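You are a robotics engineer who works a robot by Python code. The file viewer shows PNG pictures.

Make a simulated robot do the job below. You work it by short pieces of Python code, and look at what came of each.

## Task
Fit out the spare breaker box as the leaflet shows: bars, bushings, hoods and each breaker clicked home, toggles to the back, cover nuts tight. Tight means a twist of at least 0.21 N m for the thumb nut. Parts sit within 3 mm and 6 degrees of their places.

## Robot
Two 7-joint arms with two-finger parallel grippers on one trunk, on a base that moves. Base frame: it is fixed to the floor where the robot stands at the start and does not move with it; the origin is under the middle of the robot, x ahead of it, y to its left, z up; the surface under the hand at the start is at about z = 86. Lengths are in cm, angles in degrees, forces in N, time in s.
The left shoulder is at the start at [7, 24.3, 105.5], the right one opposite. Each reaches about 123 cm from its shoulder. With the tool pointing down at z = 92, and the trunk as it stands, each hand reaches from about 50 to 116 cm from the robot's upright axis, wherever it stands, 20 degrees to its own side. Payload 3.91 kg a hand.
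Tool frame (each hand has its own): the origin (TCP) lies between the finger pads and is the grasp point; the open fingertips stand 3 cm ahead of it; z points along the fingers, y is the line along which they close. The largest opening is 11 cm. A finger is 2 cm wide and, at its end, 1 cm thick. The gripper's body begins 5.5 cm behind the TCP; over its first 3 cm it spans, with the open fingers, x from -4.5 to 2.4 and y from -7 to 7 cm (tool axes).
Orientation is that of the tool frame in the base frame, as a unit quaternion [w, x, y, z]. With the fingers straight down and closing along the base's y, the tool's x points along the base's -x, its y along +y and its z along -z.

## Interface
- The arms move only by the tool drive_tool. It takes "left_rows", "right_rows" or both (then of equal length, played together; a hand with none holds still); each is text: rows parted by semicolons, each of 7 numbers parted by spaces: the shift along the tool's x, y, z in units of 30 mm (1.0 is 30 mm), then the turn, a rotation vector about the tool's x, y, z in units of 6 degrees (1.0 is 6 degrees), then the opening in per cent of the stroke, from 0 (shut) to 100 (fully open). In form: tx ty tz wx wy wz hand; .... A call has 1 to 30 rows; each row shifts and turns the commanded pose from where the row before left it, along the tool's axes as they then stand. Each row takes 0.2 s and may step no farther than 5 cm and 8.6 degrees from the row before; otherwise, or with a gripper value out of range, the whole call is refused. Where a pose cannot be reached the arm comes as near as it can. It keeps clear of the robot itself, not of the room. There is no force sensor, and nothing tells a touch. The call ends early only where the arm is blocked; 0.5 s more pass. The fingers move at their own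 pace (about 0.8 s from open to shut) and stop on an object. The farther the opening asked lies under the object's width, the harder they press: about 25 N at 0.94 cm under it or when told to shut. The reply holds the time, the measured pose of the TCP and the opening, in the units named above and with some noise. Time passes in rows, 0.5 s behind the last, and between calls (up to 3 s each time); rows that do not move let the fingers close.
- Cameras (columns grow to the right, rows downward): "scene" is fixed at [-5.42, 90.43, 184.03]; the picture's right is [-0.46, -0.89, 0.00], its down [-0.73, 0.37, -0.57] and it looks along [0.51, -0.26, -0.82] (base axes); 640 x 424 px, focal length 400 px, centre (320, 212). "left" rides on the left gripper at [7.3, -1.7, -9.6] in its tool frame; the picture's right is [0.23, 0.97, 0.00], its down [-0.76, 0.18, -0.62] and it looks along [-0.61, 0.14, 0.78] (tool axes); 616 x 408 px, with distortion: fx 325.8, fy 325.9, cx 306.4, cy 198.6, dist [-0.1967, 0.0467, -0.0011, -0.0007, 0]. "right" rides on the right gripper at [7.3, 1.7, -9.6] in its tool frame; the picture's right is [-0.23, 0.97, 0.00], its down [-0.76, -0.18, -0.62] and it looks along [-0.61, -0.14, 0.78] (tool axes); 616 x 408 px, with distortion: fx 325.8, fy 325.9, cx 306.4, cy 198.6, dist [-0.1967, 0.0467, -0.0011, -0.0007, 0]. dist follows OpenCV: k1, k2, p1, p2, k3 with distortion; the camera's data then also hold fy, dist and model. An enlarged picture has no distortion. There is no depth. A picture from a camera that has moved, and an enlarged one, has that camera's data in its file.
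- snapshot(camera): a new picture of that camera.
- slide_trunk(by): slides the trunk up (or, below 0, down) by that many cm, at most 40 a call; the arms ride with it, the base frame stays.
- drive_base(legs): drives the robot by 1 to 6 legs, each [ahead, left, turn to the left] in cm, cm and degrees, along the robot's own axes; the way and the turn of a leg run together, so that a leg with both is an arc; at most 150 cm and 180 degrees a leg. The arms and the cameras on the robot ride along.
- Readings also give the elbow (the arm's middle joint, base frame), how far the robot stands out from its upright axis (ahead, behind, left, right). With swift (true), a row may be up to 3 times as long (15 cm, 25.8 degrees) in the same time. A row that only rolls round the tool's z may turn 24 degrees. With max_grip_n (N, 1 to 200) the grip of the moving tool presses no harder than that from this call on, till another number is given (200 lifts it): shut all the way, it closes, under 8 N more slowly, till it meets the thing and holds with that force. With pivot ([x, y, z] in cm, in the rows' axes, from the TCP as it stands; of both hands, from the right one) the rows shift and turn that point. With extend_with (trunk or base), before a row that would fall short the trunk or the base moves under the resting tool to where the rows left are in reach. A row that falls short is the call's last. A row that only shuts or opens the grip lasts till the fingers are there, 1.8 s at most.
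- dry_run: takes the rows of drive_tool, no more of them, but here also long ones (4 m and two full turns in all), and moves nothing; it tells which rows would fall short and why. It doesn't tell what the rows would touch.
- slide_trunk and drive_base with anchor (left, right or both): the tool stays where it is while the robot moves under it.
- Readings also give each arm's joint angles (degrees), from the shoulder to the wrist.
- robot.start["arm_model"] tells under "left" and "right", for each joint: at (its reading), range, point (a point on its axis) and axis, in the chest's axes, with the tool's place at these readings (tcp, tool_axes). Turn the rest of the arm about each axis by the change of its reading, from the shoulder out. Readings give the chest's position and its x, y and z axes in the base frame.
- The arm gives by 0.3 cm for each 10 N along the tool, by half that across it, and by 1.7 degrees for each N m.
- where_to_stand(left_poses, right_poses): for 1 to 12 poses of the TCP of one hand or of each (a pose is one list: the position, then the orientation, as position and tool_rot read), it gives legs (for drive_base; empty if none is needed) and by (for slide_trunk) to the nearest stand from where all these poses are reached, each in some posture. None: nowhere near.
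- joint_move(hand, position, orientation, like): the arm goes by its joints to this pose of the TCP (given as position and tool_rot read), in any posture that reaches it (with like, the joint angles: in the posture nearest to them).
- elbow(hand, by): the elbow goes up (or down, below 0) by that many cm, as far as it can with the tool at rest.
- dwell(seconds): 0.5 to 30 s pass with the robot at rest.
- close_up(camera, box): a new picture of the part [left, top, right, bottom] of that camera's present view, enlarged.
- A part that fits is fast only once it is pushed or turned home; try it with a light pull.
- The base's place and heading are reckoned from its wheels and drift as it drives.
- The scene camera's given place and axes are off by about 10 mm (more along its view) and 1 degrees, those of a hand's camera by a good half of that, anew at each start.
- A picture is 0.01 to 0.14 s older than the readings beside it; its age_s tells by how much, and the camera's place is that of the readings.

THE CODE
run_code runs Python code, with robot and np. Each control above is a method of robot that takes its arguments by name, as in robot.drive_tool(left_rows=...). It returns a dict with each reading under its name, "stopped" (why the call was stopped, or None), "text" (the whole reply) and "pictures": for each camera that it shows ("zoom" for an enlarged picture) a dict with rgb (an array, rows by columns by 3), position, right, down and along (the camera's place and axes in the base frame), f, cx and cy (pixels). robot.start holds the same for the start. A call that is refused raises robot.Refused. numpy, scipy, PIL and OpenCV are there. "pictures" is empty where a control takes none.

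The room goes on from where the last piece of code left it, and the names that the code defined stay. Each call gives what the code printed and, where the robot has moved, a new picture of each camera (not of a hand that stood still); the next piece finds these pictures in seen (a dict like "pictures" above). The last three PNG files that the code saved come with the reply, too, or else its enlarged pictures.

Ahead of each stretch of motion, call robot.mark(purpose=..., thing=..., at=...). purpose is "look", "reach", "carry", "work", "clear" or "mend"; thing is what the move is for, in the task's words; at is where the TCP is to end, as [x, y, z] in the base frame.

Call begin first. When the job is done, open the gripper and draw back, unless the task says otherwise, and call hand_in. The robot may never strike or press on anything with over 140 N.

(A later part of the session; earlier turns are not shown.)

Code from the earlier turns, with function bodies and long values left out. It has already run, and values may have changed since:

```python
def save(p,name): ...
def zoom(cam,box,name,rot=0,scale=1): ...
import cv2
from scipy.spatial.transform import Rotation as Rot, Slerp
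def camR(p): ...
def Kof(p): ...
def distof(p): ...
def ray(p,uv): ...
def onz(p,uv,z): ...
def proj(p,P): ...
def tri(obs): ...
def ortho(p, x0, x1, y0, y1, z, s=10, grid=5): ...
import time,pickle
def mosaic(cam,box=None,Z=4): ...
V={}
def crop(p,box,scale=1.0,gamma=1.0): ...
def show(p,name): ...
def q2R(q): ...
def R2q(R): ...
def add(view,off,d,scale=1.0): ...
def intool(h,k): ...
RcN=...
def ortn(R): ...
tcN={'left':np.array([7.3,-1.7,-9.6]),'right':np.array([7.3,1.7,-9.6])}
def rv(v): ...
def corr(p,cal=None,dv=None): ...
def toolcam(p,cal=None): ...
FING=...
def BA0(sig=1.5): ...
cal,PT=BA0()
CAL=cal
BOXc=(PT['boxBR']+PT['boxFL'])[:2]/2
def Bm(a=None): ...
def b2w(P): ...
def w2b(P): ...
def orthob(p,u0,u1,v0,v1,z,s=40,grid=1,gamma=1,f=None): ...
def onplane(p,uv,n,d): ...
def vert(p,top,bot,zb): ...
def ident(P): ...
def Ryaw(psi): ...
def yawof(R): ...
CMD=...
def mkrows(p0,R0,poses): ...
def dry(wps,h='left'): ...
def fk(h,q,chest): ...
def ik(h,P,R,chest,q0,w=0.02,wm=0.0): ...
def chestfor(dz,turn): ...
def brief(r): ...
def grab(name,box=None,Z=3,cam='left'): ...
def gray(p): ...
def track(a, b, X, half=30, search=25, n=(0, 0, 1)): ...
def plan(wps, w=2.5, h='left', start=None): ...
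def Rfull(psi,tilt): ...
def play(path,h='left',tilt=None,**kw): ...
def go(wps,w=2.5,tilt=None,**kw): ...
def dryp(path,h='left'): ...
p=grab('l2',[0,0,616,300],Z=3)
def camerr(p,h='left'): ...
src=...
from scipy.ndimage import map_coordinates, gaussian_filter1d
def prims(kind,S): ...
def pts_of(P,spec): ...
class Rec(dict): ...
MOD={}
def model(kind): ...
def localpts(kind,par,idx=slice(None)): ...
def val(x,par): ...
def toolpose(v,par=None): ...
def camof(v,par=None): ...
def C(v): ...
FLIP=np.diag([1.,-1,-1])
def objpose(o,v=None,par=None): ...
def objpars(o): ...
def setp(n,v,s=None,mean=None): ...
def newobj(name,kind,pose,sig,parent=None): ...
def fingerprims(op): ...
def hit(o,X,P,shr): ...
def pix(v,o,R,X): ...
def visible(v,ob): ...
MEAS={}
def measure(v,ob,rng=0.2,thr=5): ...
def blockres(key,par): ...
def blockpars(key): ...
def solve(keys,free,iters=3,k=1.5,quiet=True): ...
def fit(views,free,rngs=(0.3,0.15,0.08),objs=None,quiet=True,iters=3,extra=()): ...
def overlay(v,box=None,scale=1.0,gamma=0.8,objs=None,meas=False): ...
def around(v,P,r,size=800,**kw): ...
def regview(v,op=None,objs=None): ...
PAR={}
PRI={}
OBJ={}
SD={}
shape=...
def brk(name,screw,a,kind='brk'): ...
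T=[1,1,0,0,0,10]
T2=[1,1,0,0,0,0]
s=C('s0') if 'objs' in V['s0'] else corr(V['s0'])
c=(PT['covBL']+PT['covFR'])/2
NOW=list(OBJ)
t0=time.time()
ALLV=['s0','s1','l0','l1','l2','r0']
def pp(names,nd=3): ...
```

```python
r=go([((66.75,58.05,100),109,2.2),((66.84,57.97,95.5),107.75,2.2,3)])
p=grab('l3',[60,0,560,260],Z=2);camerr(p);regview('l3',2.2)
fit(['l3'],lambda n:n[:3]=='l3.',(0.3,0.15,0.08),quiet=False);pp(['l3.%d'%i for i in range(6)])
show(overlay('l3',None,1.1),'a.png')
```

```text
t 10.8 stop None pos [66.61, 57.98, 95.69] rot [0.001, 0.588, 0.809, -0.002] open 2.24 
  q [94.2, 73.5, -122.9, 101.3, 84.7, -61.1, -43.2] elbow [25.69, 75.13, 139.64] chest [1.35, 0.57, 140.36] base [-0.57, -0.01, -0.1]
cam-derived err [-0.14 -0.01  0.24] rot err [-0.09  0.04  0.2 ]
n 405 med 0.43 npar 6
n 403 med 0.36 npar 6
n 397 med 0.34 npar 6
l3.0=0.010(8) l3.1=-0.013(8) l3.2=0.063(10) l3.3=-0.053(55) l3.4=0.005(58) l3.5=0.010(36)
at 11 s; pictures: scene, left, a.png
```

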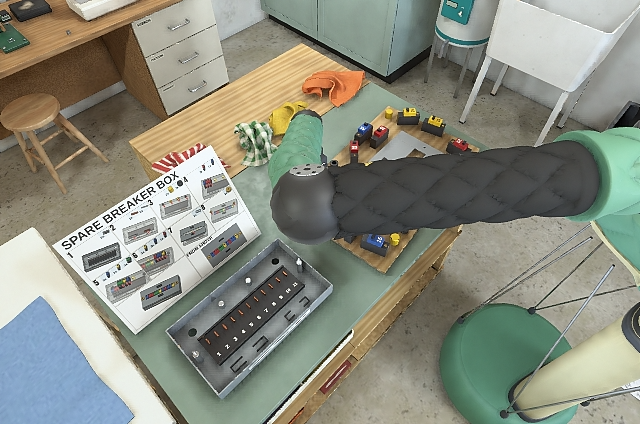

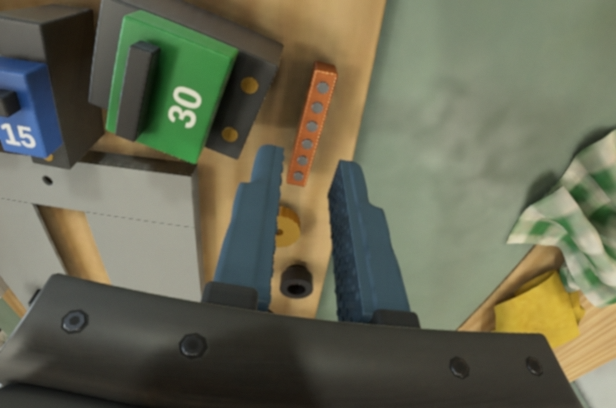

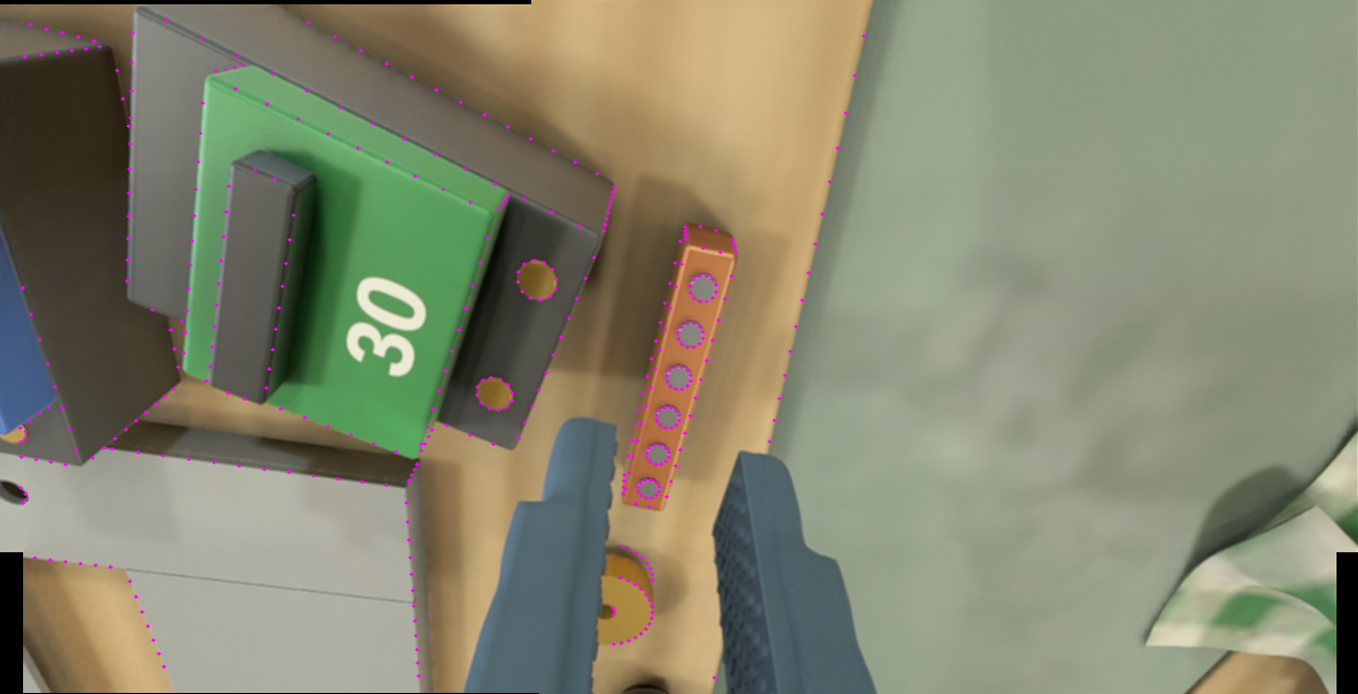

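```python
grab('s2',[160,235,340,402],Z=6,cam='scene');regview('s2');V['s2']['mask']=[[(730,0),(760,50),(850,70),(950,30),(1100,30),(1100,0)]]
MEAS[('l3','fing')]=dict(L=[(1,-1,np.array((617,425))/1.1),(1,1,np.array((741,452))/1.1),(-1,1,np.array((713,533))/1.1)],sig=1.8)
ALLV+=['l3','s2']
fit(ALLV,lambda n:True,(0.1,0.06),quiet=False)
pp([h+'.%d'%i for h in('left',) for i in range(6)]+['fw','fd','fz','ztray','barh','pitch'])
def bias(v):
    P,R=toolpose(v);c=V[v]['read']['cmd'];return P-c['p'],np.degrees(Rot.from_matrix(R@c['R'].T).as_rotvec())
for v in('l2','l3'): print(bias(v))
pp(objpars('cop')+objpars('box'))
print(blockres(('l3','fing'),PAR),blockres(('l2','fing'),PAR),blockres(('l0','fing'),PAR))
show(around('s2',objpose('box')[0]+objpose('box')[1]@[14,0,2],7,800,gamma=0.65),'a.png')
```

```text
n 10405 med 0.25 npar 196
n 10358 med 0.25 npar 196
left.0=-0.100(23) left.1=-0.783(37) left.2=0.314(82) left.3=0.337(60) left.4=0.218(79) left.5=-0.068(82) fw=0.962(12) fd=0.111(22) fz=2.987(49) ztray=87.389(100) barh=1.639(30) pitch=2.520(4)
(array([-0.17, -0.07,  0.16]), array([-0.1, -0. ,  0. ]))
(array([-0.13, -0.02,  0.28]), array([-0.13,  0.07,  0.19]))
cop.x=66.827(58) cop.y=57.982(48) ztray=87.389(100) cop.a=-72.253(135) box.x=37.880(90) box.y=87.995(86) box.z=87.389(102) box.a=-70.893(94)
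[ 0.02  0.14 -0.16 -0.65  0.31 -2.65] [ 0.51  0.23 -0.49  0.71  0.37 -0.42] [-0.39 -0.19 -0.26  0.23 -0.07  0.15  0.44  0.  ]
at 11 s; pictures: a.png
```

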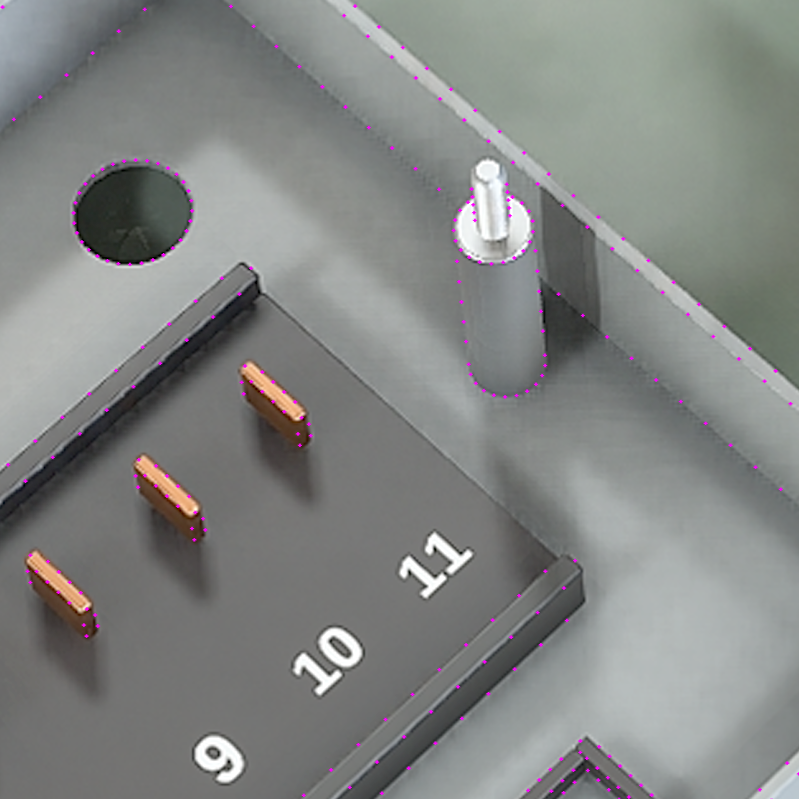

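```python
b,_=bias('l3')
P=np.array([PAR['cop.x'],PAR['cop.y'],PAR['ztray']+3.35])-b
r=go([(P+[0,0,2.5],107.6,2.2,2),(P,107.6,2.2,1.5)],w=2)
def grip(op,**kw):
    c=CMD['left'];return play(np.array([np.r_[c['p'],c['psi'],op/11*100]]),**kw)
r=grip(0)
p=grab('l4',[130,0,480,260],Z=2);camerr(p);regview('l4')
fit(['l4'],lambda n:n[:3]=='l4.',(0.3,0.15,0.08),objs=[o for o in NOW if o!='cop'],quiet=False);print(bias('l4'))
show(overlay('l4',None,1.2),'a.png')
```

```text
t 12.2 stop None pos [66.86, 57.91, 90.68] rot [0.001, 0.588, 0.809, -0.002] open 2.24 
  q [88.1, 71.2, -121.2, 98.1, 83.6, -57.1, -43.0] elbow [27.07, 74.27, 137.92] chest [1.3, 0.68, 140.27] base [-0.57, -0.01, -0.1]
t 12.7 stop None pos [66.81, 57.86, 90.69] rot [0.001, 0.592, 0.806, -0.001] open 1.1 
  q [88.1, 71.3, -121.2, 98.3, 83.6, -57.1, -43.5] elbow [27.37, 74.37, 137.66] chest [1.34, 0.67, 140.26] base [-0.57, -0.01, -0.1]
cam-derived err [-0.17 -0.12  0.12] rot err [-0.06  0.11 -0.19]
n 101 med 0.47 npar 6
n 104 med 0.34 npar 6
n 103 med 0.32 npar 6
(array([-0.23, -0.15,  0.23]), array([-0.07,  0.1 , -0.17]))
at 13 s; pictures: scene, left, a.png
```

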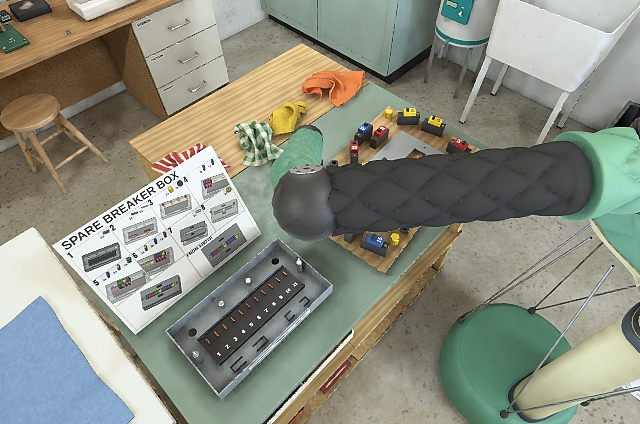

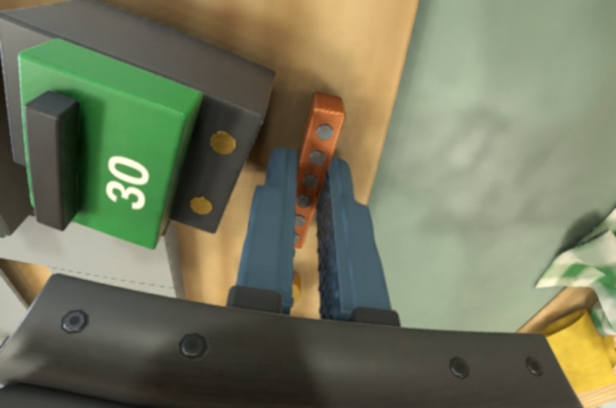

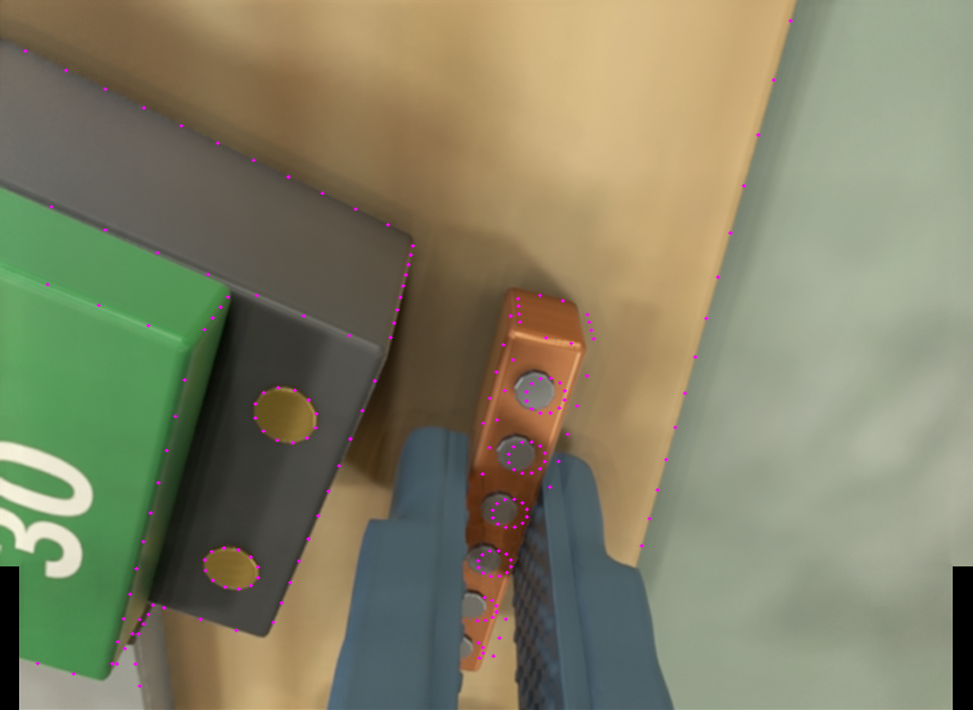

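```python
def hold(name,v,sig=(0.3,0.1,0.1,1.5,1.5,1.5)):
    # re-parent the part to the tool, as seen in view v
    Po,Ro=objpose(name,v);Pt,Rt=toolpose(v);Rt=Rt@FLIP;P=Rt.T@(Po-Pt);R=Rt.T@Ro;a=np.degrees(np.arctan2(R[1,0],R[0,0]))
    kind=OBJ[name]['kind'];rnd=kind in('hood','bush','nut')
    if not rnd: a=round(a/90)*90
    hn=name.split('_')[0]+'_h%d'%len(OBJ)
    newobj(hn,kind,[P[0],0 if kind!='cover' else P[1],P[2],0,0,0 if rnd else a],list(sig[:5])+[0 if rnd else sig[5]],'tool')
    NOW[NOW.index(name)]=hn;V[v]['objs']=list(NOW);MEAS.pop((v,name),None)
    fit([v],lambda n:n.startswith(hn+'.'),(0.25,0.12,0.07),objs=[hn]);pp(objpars(hn));return hn
H=hold('cop','l4')
def b2w(P): Po,Ro=objpose('box');return Po+np.array(P,float)@Ro.T
def w2b(P): Po,Ro=objpose('box');return (np.array(P,float)-Po)@Ro
def psiL(): return PAR['box.a']+180
T=b2w([PAR['cu'],PAR['cv'],0]);print(T,psiL())
robot.mark(purpose='carry',thing='copper bar',at=[float(x) for x in T+[0,0,3.35]])
p0=CMD['left']['p']
path=plan([(p0+[0,0,4],107.6,0,2.5),(p0+[-0.5,0.3,11],107.6,0),(np.r_[T[:2],101]+[2,-1,0],psiL(),0),(np.r_[T[:2],96.5]-[-.15,-.05,0],psiL(),0,3)]);print(len(path),dryp(path))
r=play(path)
p=grab('l5',[0,0,616,300],Z=2.5);camerr(p);regview('l5')
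fit(['l5'],lambda n:n[:3]=='l5.',(0.4,0.2,0.1),quiet=False);print(bias('l5'));pp(['l5.%d'%i for i in range(6)])
show(overlay('l5',[0,0,1500,950],1.0,0.7),'a.png')
```

```text
cop_h20.x=0.117(55) cop_h20.y=0.014(27) cop_h20.z=-3.305(58) cop_h20.rx=-0.812(756) cop_h20.ry=-0.040(716) cop_h20.a=-179.847(297)
[33.8  77.65 87.39] 109.10660995570518
16 every row is in reach
t 16.3 stop None pos [33.59, 77.56, 96.68] rot [0.0, 0.581, 0.814, -0.002] open 1.1 
  q [91.4, 114.2, -118.5, 113.3, 77.7, -65.2, -69.2] elbow [-12.21, 74.91, 138.06] chest [0.85, 0.77, 140.02] base [-0.57, -0.01, -0.1]
cam-derived err [-0.33  0.09  0.14] rot err [ 0.06  0.09 -0.21]
n 538 med 1.35 npar 6
n 535 med 0.95 npar 6
n 466 med 0.45 npar 6
(array([-0.19, -0.05,  0.22]), array([ 0.02,  0.06, -0.24]))
l5.0=0.136(10) l5.1=-0.135(14) l5.2=0.083(19) l5.3=-0.048(60) l5.4=-0.023(66) l5.5=-0.033(42)
at 16 s; pictures: scene, left, a.png
```

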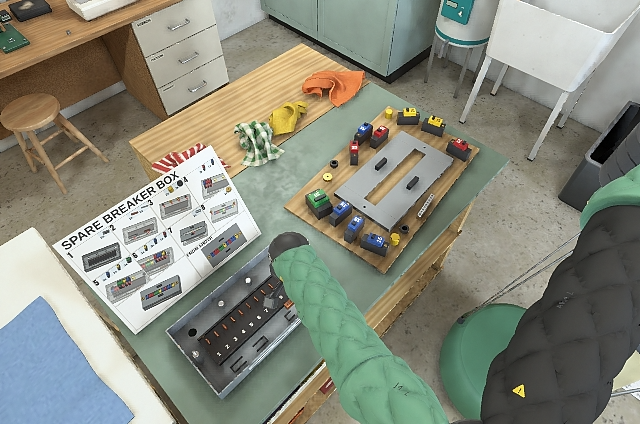

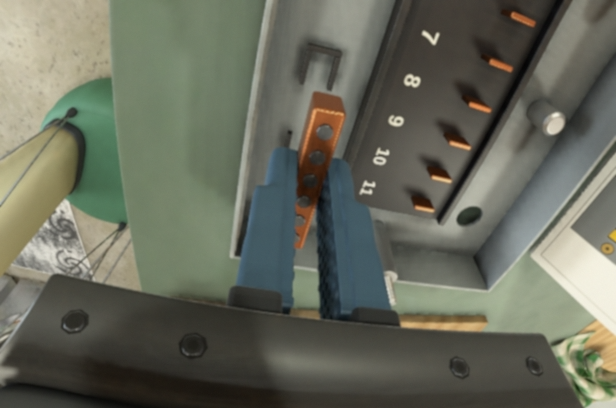

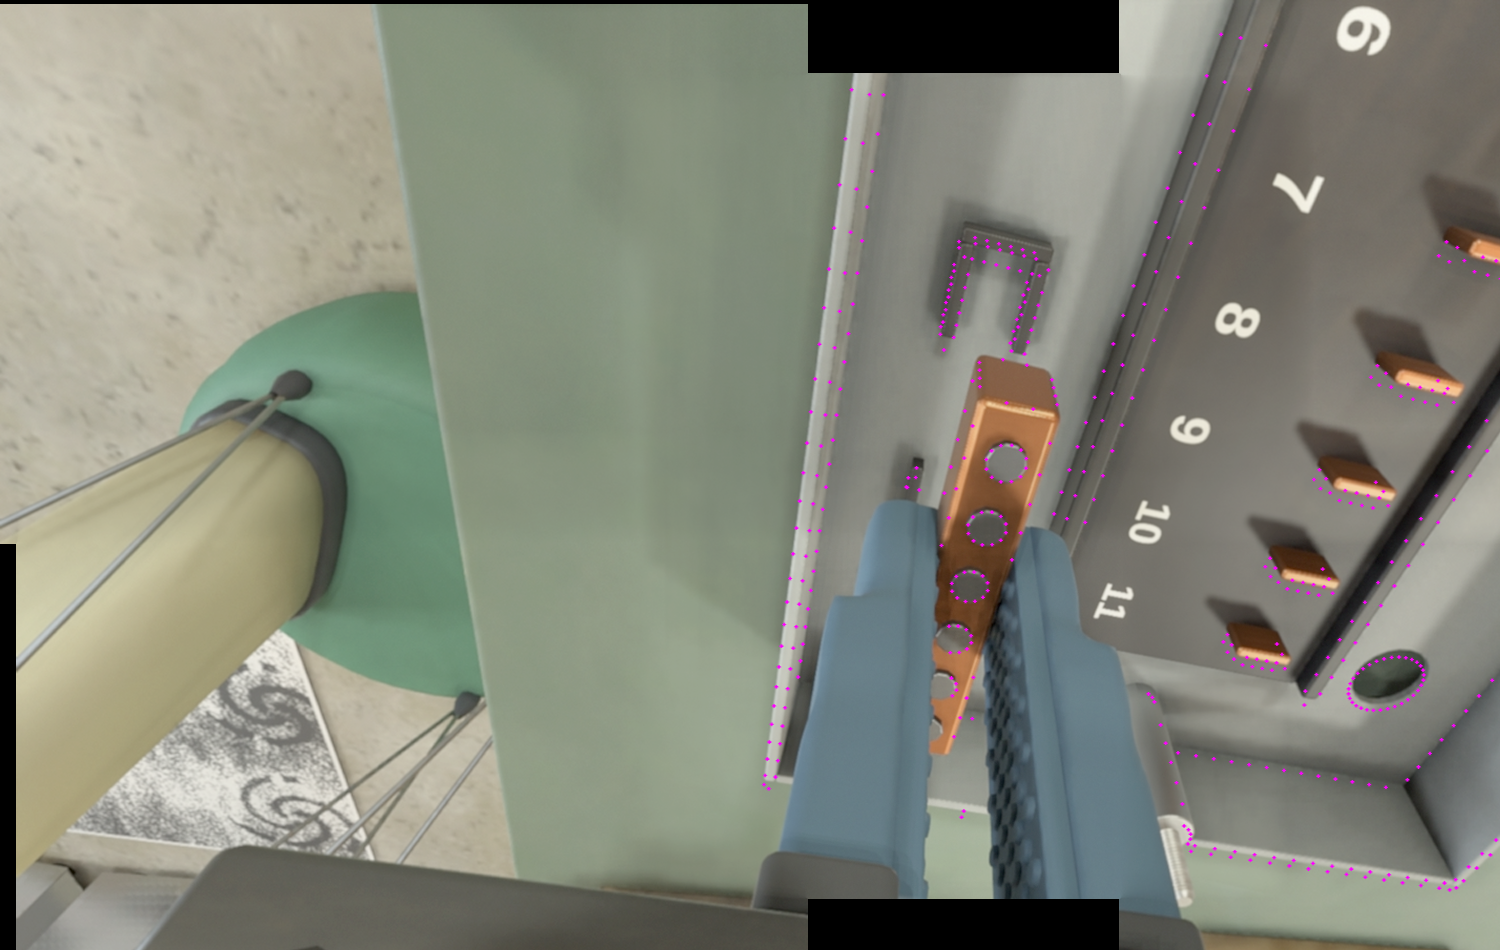

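```python
def gradmaps(v,sig):
    im=cv2.GaussianBlur(V[v]['rgb'].astype(np.float32),(0,0),sig)
    return cv2.Sobel(im,cv2.CV_32F,1,0)/8,cv2.Sobel(im,cv2.CV_32F,0,1)/8
def coarse(v,objs,R=0.5,Rz=0.3,step=0.05,apply=True):
    o,Rc=camof(v);Xs=[];Ns=[]
    for ob in objs:
        idx,uv,z,X=visible(v,ob)
        if len(idx)==0: continue
        m=model(OBJ[ob]['kind']);Po,Ro=objpose(ob,v)
        t=pix(v,o,Rc,X[idx]+0.02*m['tan'][idx]@Ro.T)[0]-uv[idx];t/=np.linalg.norm(t,axis=1)[:,None];Xs.append(X[idx]);Ns.append(np.c_[-t[:,1],t[:,0]])
    X=np.concatenate(Xs);N=np.concatenate(Ns)
    if len(X)>500: k=np.linspace(0,len(X)-1,500).astype(int);X=X[k];N=N[k]
    ppc=V[v]['f']/np.median(pix(v,o,Rc,X)[1]);gx,gy=gradmaps(v,max(1,ppc*0.03));H,W=gx.shape[:2]
    best=(-1,None)
    for dz in np.arange(-Rz,Rz+1e-6,step*1.5) if Rz else [0]:
        for dx in np.arange(-R,R+1e-6,step):
            D=np.c_[np.full(len(np.arange(-R,R+1e-6,step)),dx),np.arange(-R,R+1e-6,step),np.full(len(np.arange(-R,R+1e-6,step)),dz)]
            uv=pix(v,o,Rc,(X[None]-D[:,None]).reshape(-1,3))[0].round().astype(int);u=uv[:,0].clip(0,W-1);w=uv[:,1].clip(0,H-1);n=np.tile(N,(len(D),1))
            g=np.linalg.norm(gx[w,u]*n[:,:1]+gy[w,u]*n[:,1:],axis=1);sc=np.sqrt(np.minimum(g,25)).reshape(len(D),-1).mean(1);j=sc.argmax()
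            if sc[j]>best[0]: best=(sc[j],D[j])
    if apply:
        for i in range(3): PAR[v+'.%d'%i]+=best[1][i]
    return best
for i in range(6): PAR['l5.%d'%i]=0
print(coarse('l5',['box']))
fit(['l5'],lambda n:n[:3]=='l5.',(0.12,0.08),quiet=False);print(bias('l5'));pp(['l5.%d'%i for i in range(6)])
grab('s3',[280,100,490,280],Z=6,cam='scene');regview('s3',objs=[o for o in NOW if o not in(H,'box')])
ALLV+=['l4','l5','s3']
fit(ALLV,lambda n:True,(0.12,0.08,0.06),quiet=False)
pp(shape,2);pp([h+'.%d'%i for h in('left',) for i in range(6)]+['fw','fd','fz','ztray']+objpars('box')+objpars(H))
for v in('l2','l3','l4','l5'): print(bias(v),[round(PAR[v+'.%d'%i],2) for i in range(6)])
show(overlay('l5',[720,0,1750,950],1.2,0.7),'a.png')
```

```text
(np.float64(3.527056950139548), array([ 0.25, -0.4 ,  0.08]))
n 595 med 0.4 npar 6
n 587 med 0.39 npar 6
(array([-0.1 , -0.29,  0.24]), array([-0.02,  0.12, -0.2 ]))
l5.0=0.230(8) l5.1=-0.374(11) l5.2=0.101(15) l5.3=-0.081(50) l5.4=0.033(55) l5.5=0.014(32)
n 13856 med 0.27 npar 214
n 13820 med 0.27 npar 214
n 13802 med 0.27 npar 214
pitch=2.53(4) bw=2.38(6) bl=7.52(11) bh=4.12(10) cw=2.40(6) cl=4.16(8) ch=1.47(7) tw=1.20(15) tw2=3.72(27) tl=0.86(9) ty=0.85(5) th=0.91(9) sy=-2.98(6) sr=0.35(3) sz=0.08(8) copL=6.85(22) gryL=9.85(72) barw=1.12(8) barh=1.65(27) copP=1.08(3) gryP=1.05(4) barsr=0.29(3) barsz=0.25(17) hr=1.29(5) hh=2.72(23) hc=0.19(20) hr2=1.17(8) ur=1.32(5) us=0.74(24) uh=1.90(17) uri=0.75(7) usr=1.00(300) nr=1.48(5) nh=1.50(27) nri=0.32(7) trL=59.69(81) trW=36.78(50) cvL=36.86(50) cvW=20.92(29) cvH=1.50(11) wiL=28.33(45) wiW=4.46(10) cvhx=16.54(26) cvhr=0.39(9) haL=4.82(23) haW=1.31(7) haY=6.08(9) haH=1.79(13) xL=36.81(51) xW=20.88(30) xH=3.71(12) xt=0.27(3) rL=28.46(55) rWi=7.80(15) rWo=8.72(14) rH=0.60(300) lipH=1.31(13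) stw=0.26(6) stl=1.46(13) sty=1.78(11) stH=1.92(22) gu=-7.47(13) gv=-7.25(12) cu=8.47(15) cv=-7.25(12) ghl=10.08(22) chl=7.08(18) hw=1.30(9) ht=0.30(6) hg=3.18(22) hH=0.50(20) hou1=-13.93(22) hov1=7.12(16) hou2=13.91(21) hov2=7.13(14) hor=1.08(5) luu1=-4.46(12) luv1=7.14(17) luu2=4.48(10) luv2=7.13(14) lur=0.78(7) lur2=0.58(6) luH=2.23(18) pou=16.52(23) por=0.69(6) poH=4.99(25) sdr=0.30(11) sdH=6.80(300)
left.0=-0.082(21) left.1=-0.783(33) left.2=0.331(67) left.3=0.328(52) left.4=0.159(69) left.5=-0.044(72) fw=0.960(12) fd=0.106(20) fz=2.983(46) ztray=87.257(77) box.x=37.846(69) box.y=88.165(66) box.z=87.276(79) box.a=-70.967(80) cop_h20.x=0.114(48) cop_h20.y=0.031(21) cop_h20.z=-3.306(68) cop_h20.rx=-0.183(472) cop_h20.ry=-0.393(500) cop_h20.a=-179.829(213)
(array([-0.18, -0.  ,  0.12]), array([-0.09, -0.01, -0.01])) [np.float64(-0.01), np.float64(0.0), np.float64(-0.05), np.float64(-0.02), np.float64(-0.06), np.float64(0.0)]
(array([-0.13,  0.05,  0.21]), array([-0.12,  0.06,  0.19])) [np.float64(0.01), np.float64(0.06), np.float64(-0.02), np.float64(-0.03), np.float64(0.02), np.float64(-0.01)]
(array([-0.24, -0.08,  0.15]), array([-0.07,  0.1 , -0.17])) [np.float64(-0.07), np.float64(0.03), np.float64(0.03), np.float64(-0.01), np.float64(-0.01), np.float64(0.02)]
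(array([-0.18, -0.11,  0.21]), array([-0.02,  0.13, -0.21])) [np.float64(0.15), np.float64(-0.2), np.float64(0.07), np.float64(-0.08), np.float64(0.04), np.float64(0.0)]
at 16 s; pictures: a.png
```

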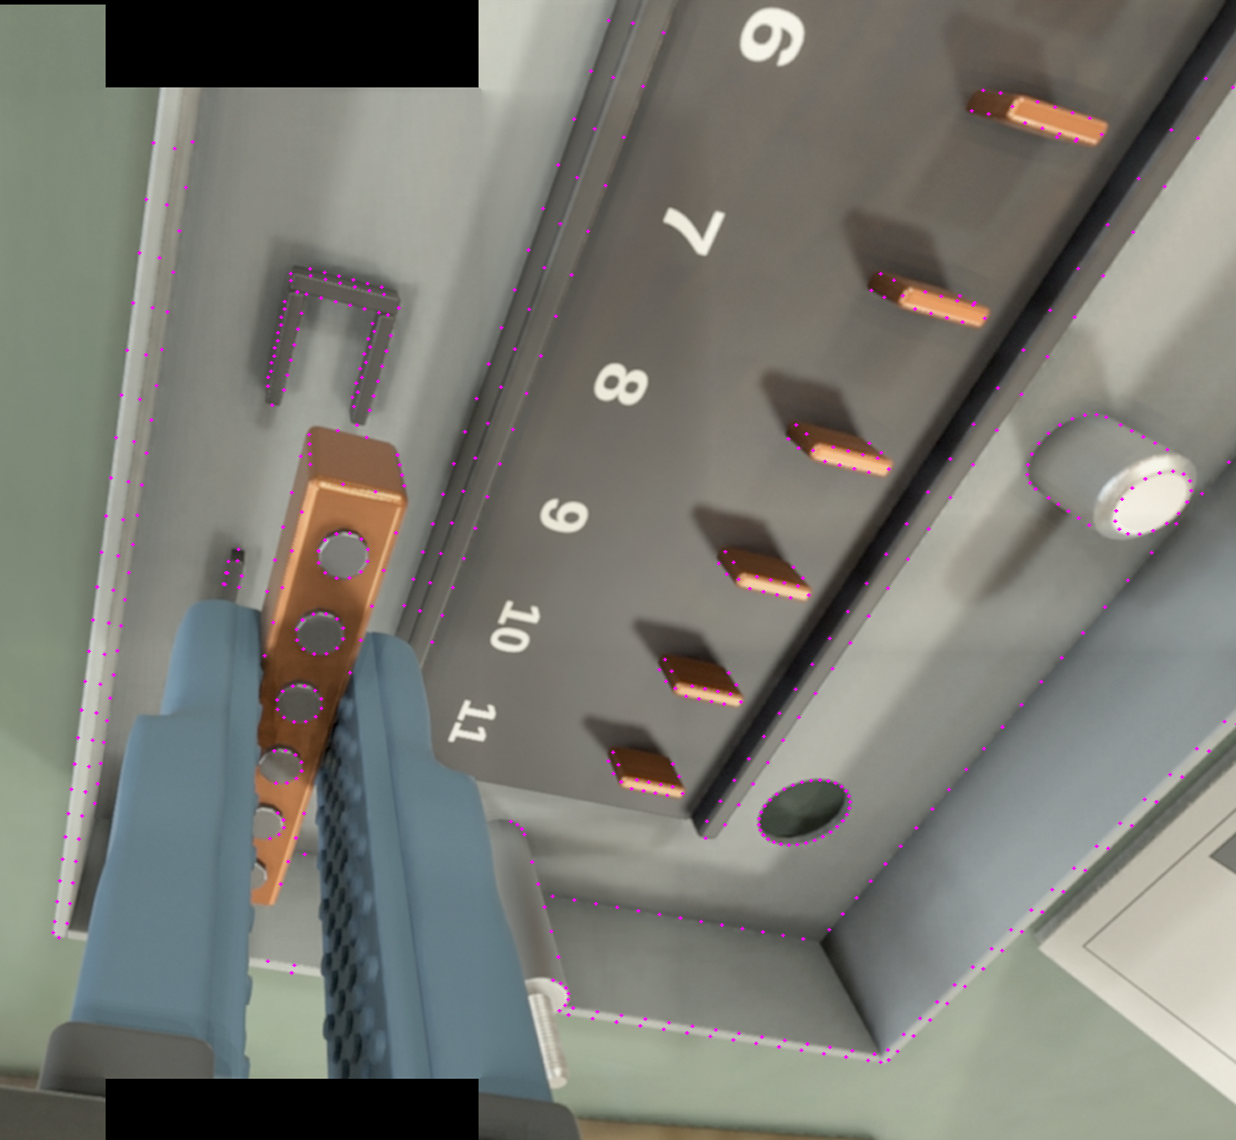

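```python
def inbox(ob,v):
    Po,Ro=objpose(ob,v);Pb,Rb=objpose('box');R=Rb.T@Ro;a=np.degrees(np.arctan2(R[1,0],R[0,0]))
    return Rb.T@(Po-Pb),a,np.degrees([np.arcsin(-R[1,2]),np.arcsin(R[0,2])])
def aim(ob,v,target,yaw=True):
    # command (P,psi) that puts the held part at target (box frame)
    P,a,tl=inbox(ob,v);c=V[v]['read']['cmd'];da=-((a+45)%90-45) if yaw else 0
    print('part in box',P.round(3),'yaw err %.2f'%-da,'tilt',tl,'to go',(np.array(target)-P).round(3))
    return c['p']+b2w(target)-b2w(P),c['psi']+da
NV=[5]
def look(box=(130,0,616,270),Z=2,objs=None,search=0.3,op=None,held=None,img='a.png',view=None,gamma=0.75,scale=0.8):
    NV[0]+=1;v='l%d'%NV[0];p=grab(v,list(box),Z);regview(v,op)
    stat=[o for o in (objs or NOW) if OBJ[o]['parent']!='tool']
    if search: b=coarse(v,stat,search,0.15)
    fit([v],lambda n:n.startswith(v+'.'),(0.15,0.08,0.06),objs=stat)
    if held: fit([v],lambda n:n.startswith(held+'.'),(0.15,0.08,0.06),objs=[held]);pp(objpars(held))
    r=np.concatenate([blockres(k,PAR) for k in MEAS if k[0]==v]);b,br=bias(v)
    print(v,'n',len(r),'med %.2f'%np.median(abs(r)),'dv',np.array([PAR[v+'.%d'%i] for i in range(6)]),'sd',(1000*np.array([SD[v+'.%d'%i] for i in range(3)])).round(),'bias',b.round(3),br,'tcp',toolpose(v)[0].round(3))
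    if img: show(overlay(v,view,scale,gamma),img)
    return v
setp(H+'.z',-3.35,0.03);setp(H+'.rx',0,0.3);setp(H+'.ry',0,0.3)
solve([k for k in MEAS if k[1]==H],lambda n:n.startswith(H+'.'));pp(objpars(H))
P,ps=aim(H,'l5',[PAR['cu'],PAR['cv'],0.85])
r=go([(P+[0,0,2],ps,0,2.5),(P,ps,0,1.5)],w=2)
v=look(held=H,scale=1.0);aim(H,v,[PAR['cu'],PAR['cv'],0])
```

```text
cop_h20.x=0.082(20) cop_h20.y=0.029(11) cop_h20.z=-3.339(24) cop_h20.rx=-0.048(256) cop_h20.ry=-0.075(251) cop_h20.a=-179.894(174)
part in box [ 8.59 -7.33  6.09] yaw err -0.03 tilt [-0.08  0.1 ] to go [-0.12  0.08 -5.24]
t 17.6 stop None pos [33.84, 77.71, 91.44] rot [0.0, 0.581, 0.814, -0.001] open 1.1 
  q [92.6, 110.7, -126.1, 109.7, 76.1, -58.6, -67.9] elbow [-9.25, 75.81, 137.8] chest [0.88, 0.84, 140.53] base [-0.57, -0.01, -0.1]
cop_h20.x=0.078(22) cop_h20.y=0.033(13) cop_h20.z=-3.345(27) cop_h20.rx=0.047(279) cop_h20.ry=-0.027(273) cop_h20.a=-179.872(242)
l6 n 389 med 0.43 dv [ 0.27  0.01  0.04  0.02 -0.15 -0.  ] sd [ 6.  9. 15.] bias [-0.01 -0.1   0.21] [-0.03  0.01 -0.2 ] tcp [33.97 77.74 91.47]
part in box [ 8.51 -7.09  0.85] yaw err 0.03 tilt [-0.07  0.01] to go [-0.04 -0.16 -0.85]
at 18 s; pictures: scene, left, a.png
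```

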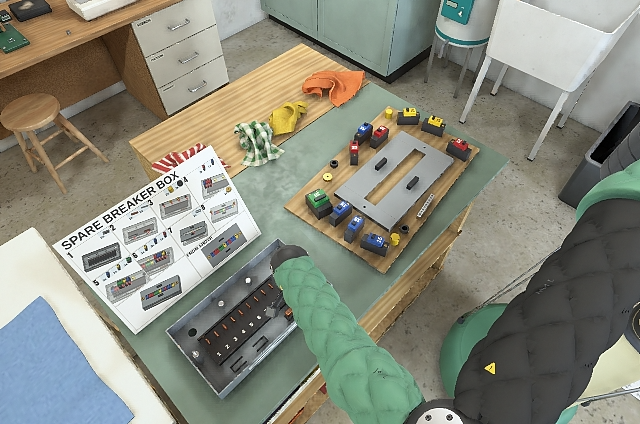

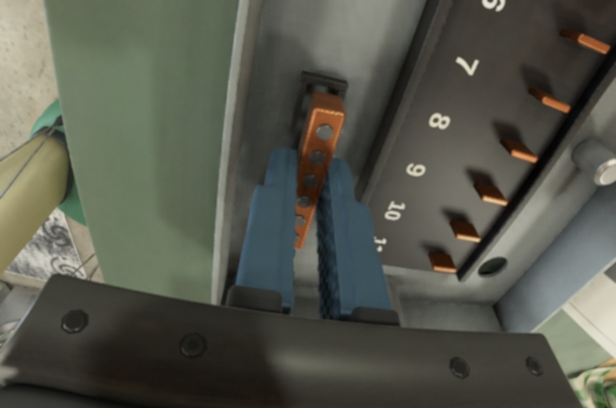

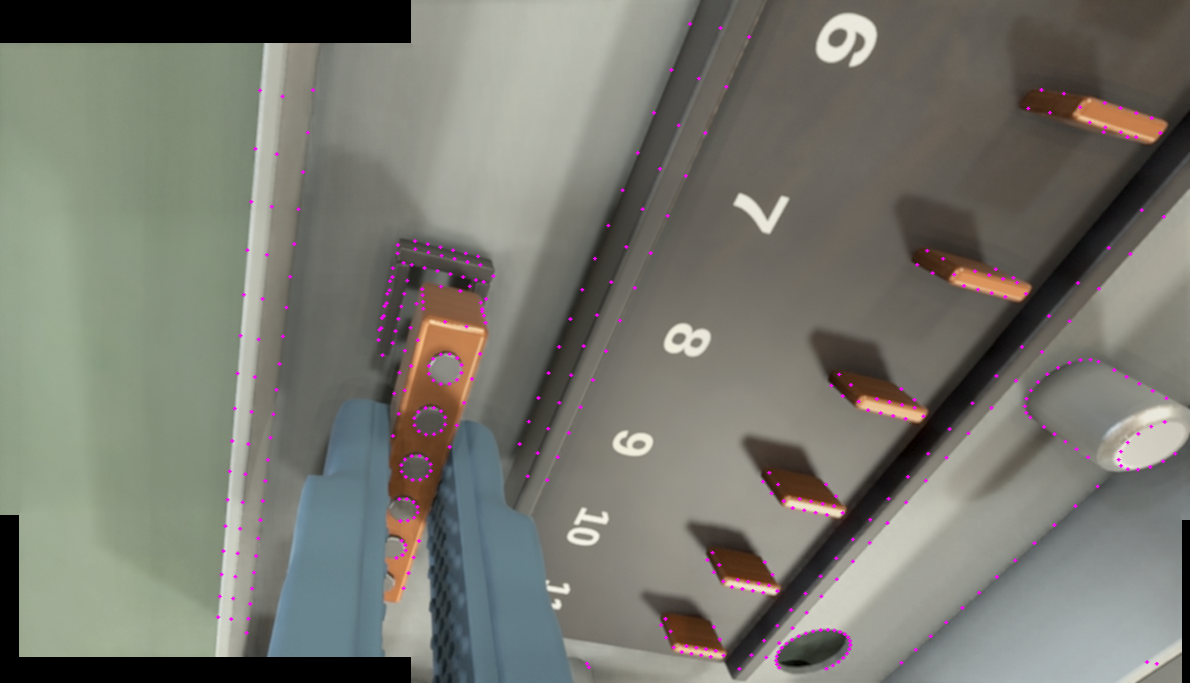

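```python
v=look(held=H,img=None);aim(H,v,[PAR['cu'],PAR['cv'],0]);print(V['l6']['position'],V[v]['position'])
show(around(v,b2w([5.5,-7.25,0.5]),2,500,gamma=0.55),'a.png')
```

```text
cop_h20.x=0.079(22) cop_h20.y=0.032(13) cop_h20.z=-3.345(27) cop_h20.rx=0.041(280) cop_h20.ry=-0.026(273) cop_h20.a=-179.885(247)
l7 n 390 med 0.43 dv [ 0.27  0.01  0.04  0.02 -0.15 -0.  ] sd [ 6.  9. 15.] bias [-0.01 -0.1   0.21] [-0.03  0.01 -0.2 ] tcp [33.97 77.74 91.47]
part in box [ 8.51 -7.09  0.85] yaw err 0.02 tilt [-0.06  0.  ] to go [-0.04 -0.16 -0.85]
[ 29.75  84.09 101.04] [ 29.75  84.09 101.04]
at 18 s; pictures: a.png
```

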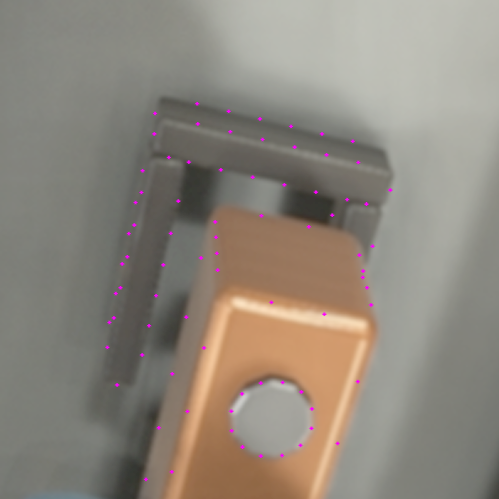

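```python
P,ps=aim(H,v,[PAR['cu'],PAR['cv'],0.62])
r=go([(P,ps,0,1,1)],w=1)
v=look(held=H,img=None);aim(H,v,[PAR['cu'],PAR['cv'],0])
show(around(v,b2w([5.5,-7.25,0.5]),2,400,gamma=0.55),'a.png')
```

```text
part in box [ 8.51 -7.09  0.85] yaw err 0.02 tilt [-0.06  0.  ] to go [-0.04 -0.16 -0.23]
t 18.4 stop None pos [33.53, 77.87, 91.2] rot [0.0, 0.581, 0.814, -0.002] open 1.1 
  q [92.8, 111.1, -126.1, 109.8, 76.1, -59.0, -68.2] elbow [-9.53, 75.78, 137.56] chest [0.89, 0.81, 140.3] base [-0.57, -0.01, -0.1]
cop_h20.x=0.081(22) cop_h20.y=0.030(13) cop_h20.z=-3.342(27) cop_h20.rx=0.024(278) cop_h20.ry=-0.034(274) cop_h20.a=-179.900(250)
l8 n 383 med 0.43 dv [ 0.01 -0.08 -0.05  0.03 -0.07 -0.09] sd [ 6.  9. 15.] bias [-0.06 -0.06  0.17] [-0.03  0.03 -0.19] tcp [33.77 77.77 91.2 ]
part in box [ 8.42 -7.28  0.58] yaw err -0.00 tilt [-0.06  0.02] to go [ 0.05  0.03 -0.58]
at 18 s; pictures: scene, a.png
```

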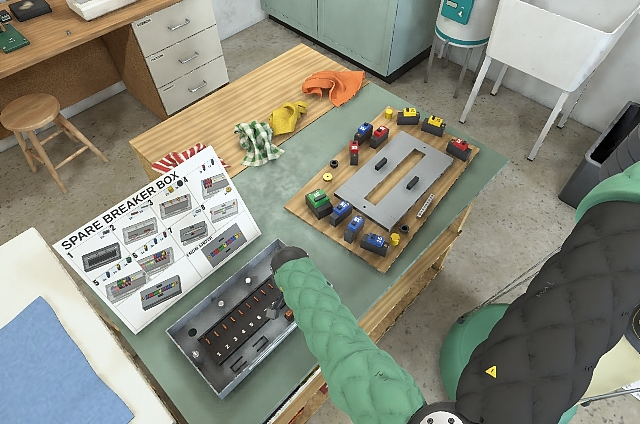

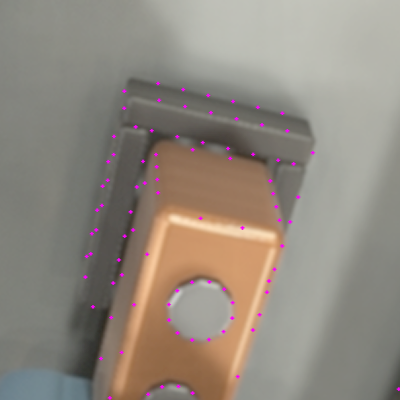

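```python
P,ps=aim(H,v,[PAR['cu']-0.015,PAR['cv']-0.01,0])
robot.mark(purpose='work',thing='copper bar',at=[float(x) for x in P])
r=go([(P+[0,0,0.45],ps,0,1,1),(P+[0,0,-0.45],ps,0,0.4)],w=1)
setp(H+'.z',PAR[H+'.z'],0.2)
v=look(held=H,img=None);aim(H,v,[PAR['cu'],PAR['cv'],0])
show(around(v,b2w([6,-7.25,0.5]),2.5,500,gamma=0.55),'a.png')
```

```text
part in box [ 8.42 -7.28  0.58] yaw err -0.00 tilt [-0.06  0.02] to go [ 0.04  0.02 -0.58]
t 19.7 stop None pos [33.74, 77.83, 90.56] rot [-0.001, 0.58, 0.814, 0.0] open 1.09 
  q [89.2, 109.5, -124.9, 109.2, 76.6, -56.3, -67.3] elbow [-8.54, 75.9, 138.5] chest [0.82, 0.6, 140.28] base [-0.57, -0.01, -0.1]
cop_h20.x=0.098(42) cop_h20.y=0.030(17) cop_h20.z=-3.296(61) cop_h20.rx=0.031(279) cop_h20.ry=-0.015(288) cop_h20.a=-179.767(246)
l9 n 344 med 0.44 dv [ 0.1  -0.05  0.06 -0.01 -0.1   0.03] sd [ 6.  9. 16.] bias [-0.05 -0.07  0.59] [ 0.13 -0.01 -0.13] tcp [33.8  77.73 90.58]
part in box [ 8.44 -7.26  0.01] yaw err 0.19 tilt [0.02 0.13] to go [ 0.03  0.   -0.01]
at 20 s; pictures: scene, left, a.png
```

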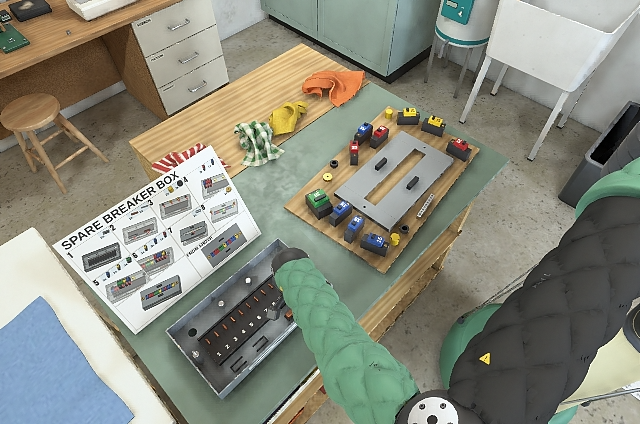

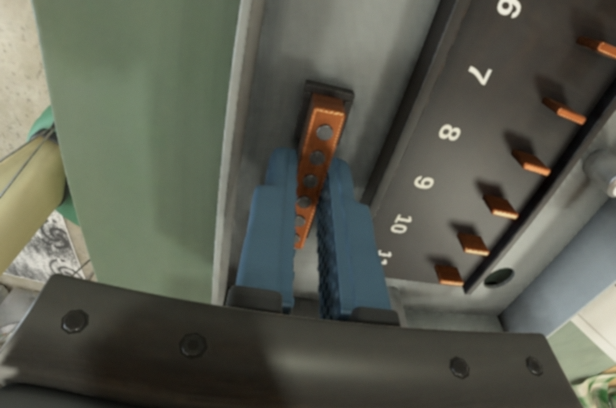

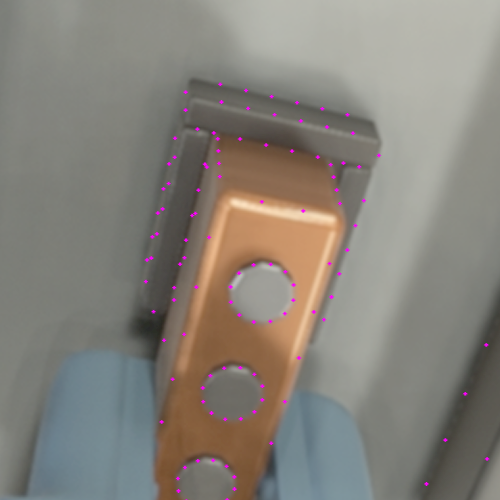

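```python
c=CMD['left'];r=go([(c['p']+[0,0,0.42+0.18],c['psi'],0,0.5)],w=1)
v=look(held=H,img=None);aim(H,v,[PAR['cu'],PAR['cv'],0])
show(around(v,b2w([6,-7.25,0.5]),2.5,300,gamma=0.55),'a.png')
```

```text
t 20.5 stop None pos [33.74, 77.84, 90.56] rot [0.0, 0.58, 0.814, 0.0] open 1.09 
  q [89.0, 109.8, -124.5, 109.6, 76.4, -56.4, -67.1] elbow [-8.38, 76.12, 138.58] chest [0.88, 0.89, 140.29] base [-0.57, -0.01, -0.1]
cop_h20.x=0.099(42) cop_h20.y=0.030(17) cop_h20.z=-3.294(61) cop_h20.rx=0.031(279) cop_h20.ry=-0.013(288) cop_h20.a=-179.760(246)
l10 n 347 med 0.43 dv [ 0.1  -0.05  0.06 -0.01 -0.1   0.03] sd [ 6.  8. 16.] bias [-0.05 -0.07 -0.01] [ 0.09  0.01 -0.15] tcp [33.8  77.73 90.58]
part in box [ 8.44 -7.26  0.01] yaw err 0.18 tilt [-0.01  0.1 ] to go [ 0.03  0.   -0.01]
at 21 s; pictures: scene, a.png
```

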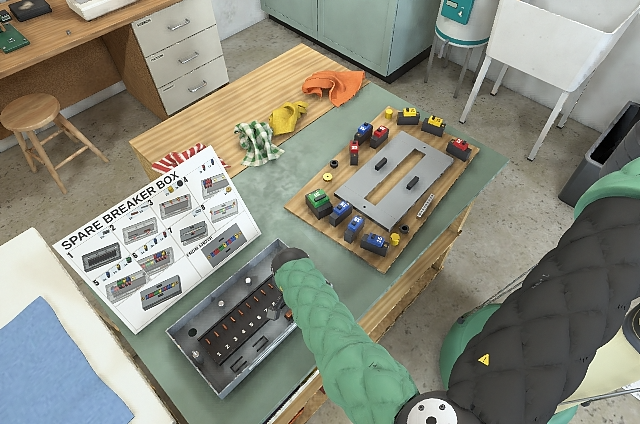

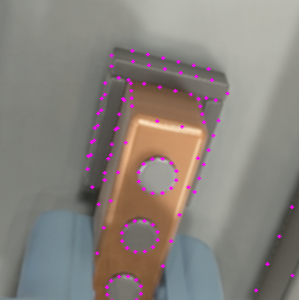

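```python
def release(hn,v,name=None):
    P,a,tl=inbox(hn,v);kind=OBJ[hn]['kind'];rnd=kind in('hood','bush','nut');n=hn.split('_')[0]+'_b'
    newobj(n,kind,[P[0],P[1],P[2],0,0,0 if rnd else a],[.1,.1,.1,0,0,0 if rnd else 1],'box');NOW[NOW.index(hn)]=n;return n
robot.mark(purpose='clear',thing='copper bar',at=[33.8,77.7,100.0])
r=grip(2.0);B=release(H,v)
v=look(img=None)
```

```text
t 21.6 stop None pos [33.82, 77.73, 90.78] rot [0.0, 0.58, 0.814, 0.0] open 1.99 
  q [89.0, 109.7, -124.4, 109.7, 76.6, -56.6, -67.0] elbow [-8.38, 76.12, 138.58] chest [0.93, 0.85, 140.31] base [-0.57, -0.01, -0.1]
l11 n 384 med 0.40 dv [ 0.03 -0.04  0.04 -0.01 -0.09  0.03] sd [ 6.  8. 13.] bias [ 0.02 -0.24  0.16] [ 0.02  0.02 -0.14] tcp [33.87 77.55 90.76]
at 22 s; pictures: scene, left, 189_zoom.png, 190_zoom.png, 191_zoom.png
```

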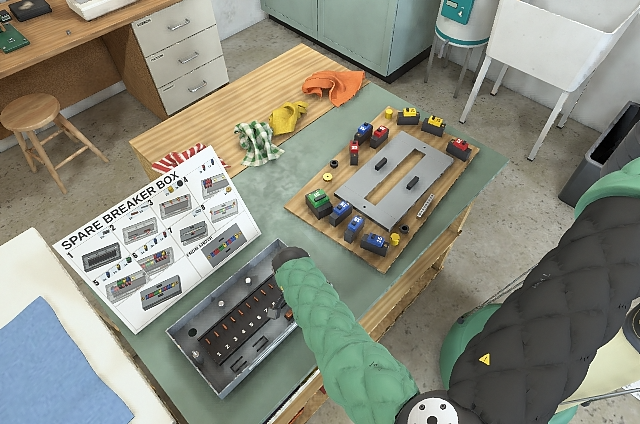

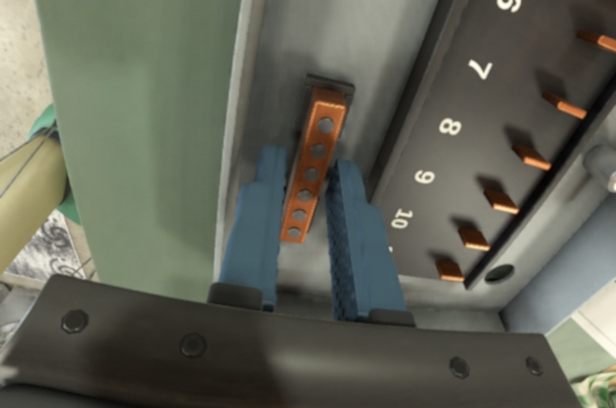

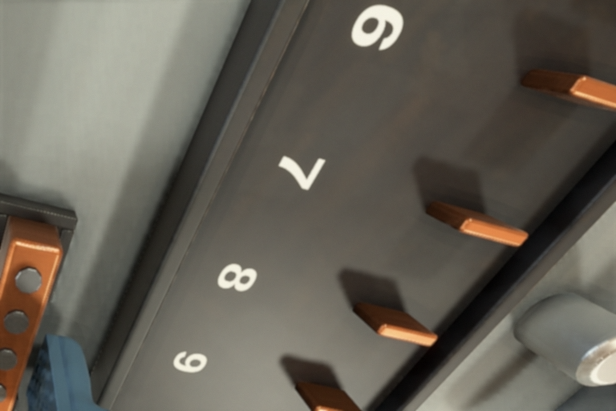

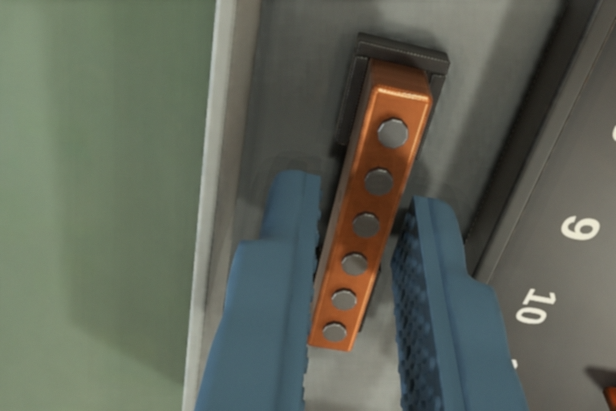

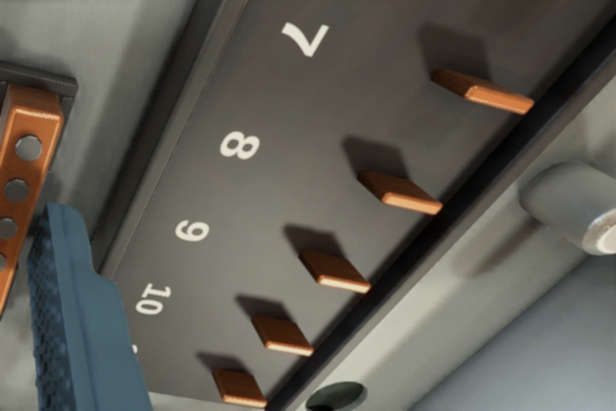

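```python
BIAS=np.array([-0.13,-0.07,0.18])
def tiny(): show(np.zeros((8,8,3),np.uint8),'a.png')
def opos(o): return objpose(o)[0]
def travel(P,psi,op,zc=100.5,op0=None,via=None,lift=3.0,drop=2.0,do=True):
    c=CMD['left'];p0=c['p'];P=np.array(P,float);op0=c['g']*0.11 if op0 is None else op0
    d=(P-p0)[:2];u=d/max(np.linalg.norm(d),1e-6);L=np.linalg.norm(d);k=min(1.5,L/4)
    w=[(p0+[0,0,lift],c['psi'],op0,2.5),(np.r_[p0[:2]+u*k*0.3,max(zc,p0[2]+lift+.5)],c['psi'],op0)]
    if via: w+=via
    w+=[(np.r_[P[:2]-u*k*0.3,max(zc,P[2]+drop+.5)],psi,op),(P+[0,0,drop],psi,op,3.5),(P,psi,op,1.6)]
    path=plan(w);t=dryp(path);print(len(path),t)
    if do and t.startswith('every'): return play(path)
    return path
G=opos('gry')
robot.mark(purpose='reach',thing='grey bar',at=[float(G[0]),float(G[1]),90.6])
r=travel(G+[0,0,6.0]-BIAS,PAR['gry.a']+180,2.4)
v=look(box=(100,0,616,270),search=0.4,scale=0.8)
```

```text
19 every row is in reach
t 25.8 stop None pos [45.2, 29.64, 93.28] rot [-0.001, 0.51, 0.86, 0.002] open 2.42 
  q [80.6, 65.9, -120.8, 135.2, 56.5, -66.8, 16.4] elbow [31.65, 72.18, 134.8] chest [1.34, 0.37, 140.55] base [-0.57, -0.01, -0.1]
l12 n 274 med 0.48 dv [ 0.06  0.12  0.19  0.02 -0.   -0.  ] sd [ 8. 11. 16.] bias [0.03 0.02 0.28] [0.35 0.08 0.18] tcp [45.29 29.68 93.36]
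at 26 s; pictures: scene, left, a.png
```

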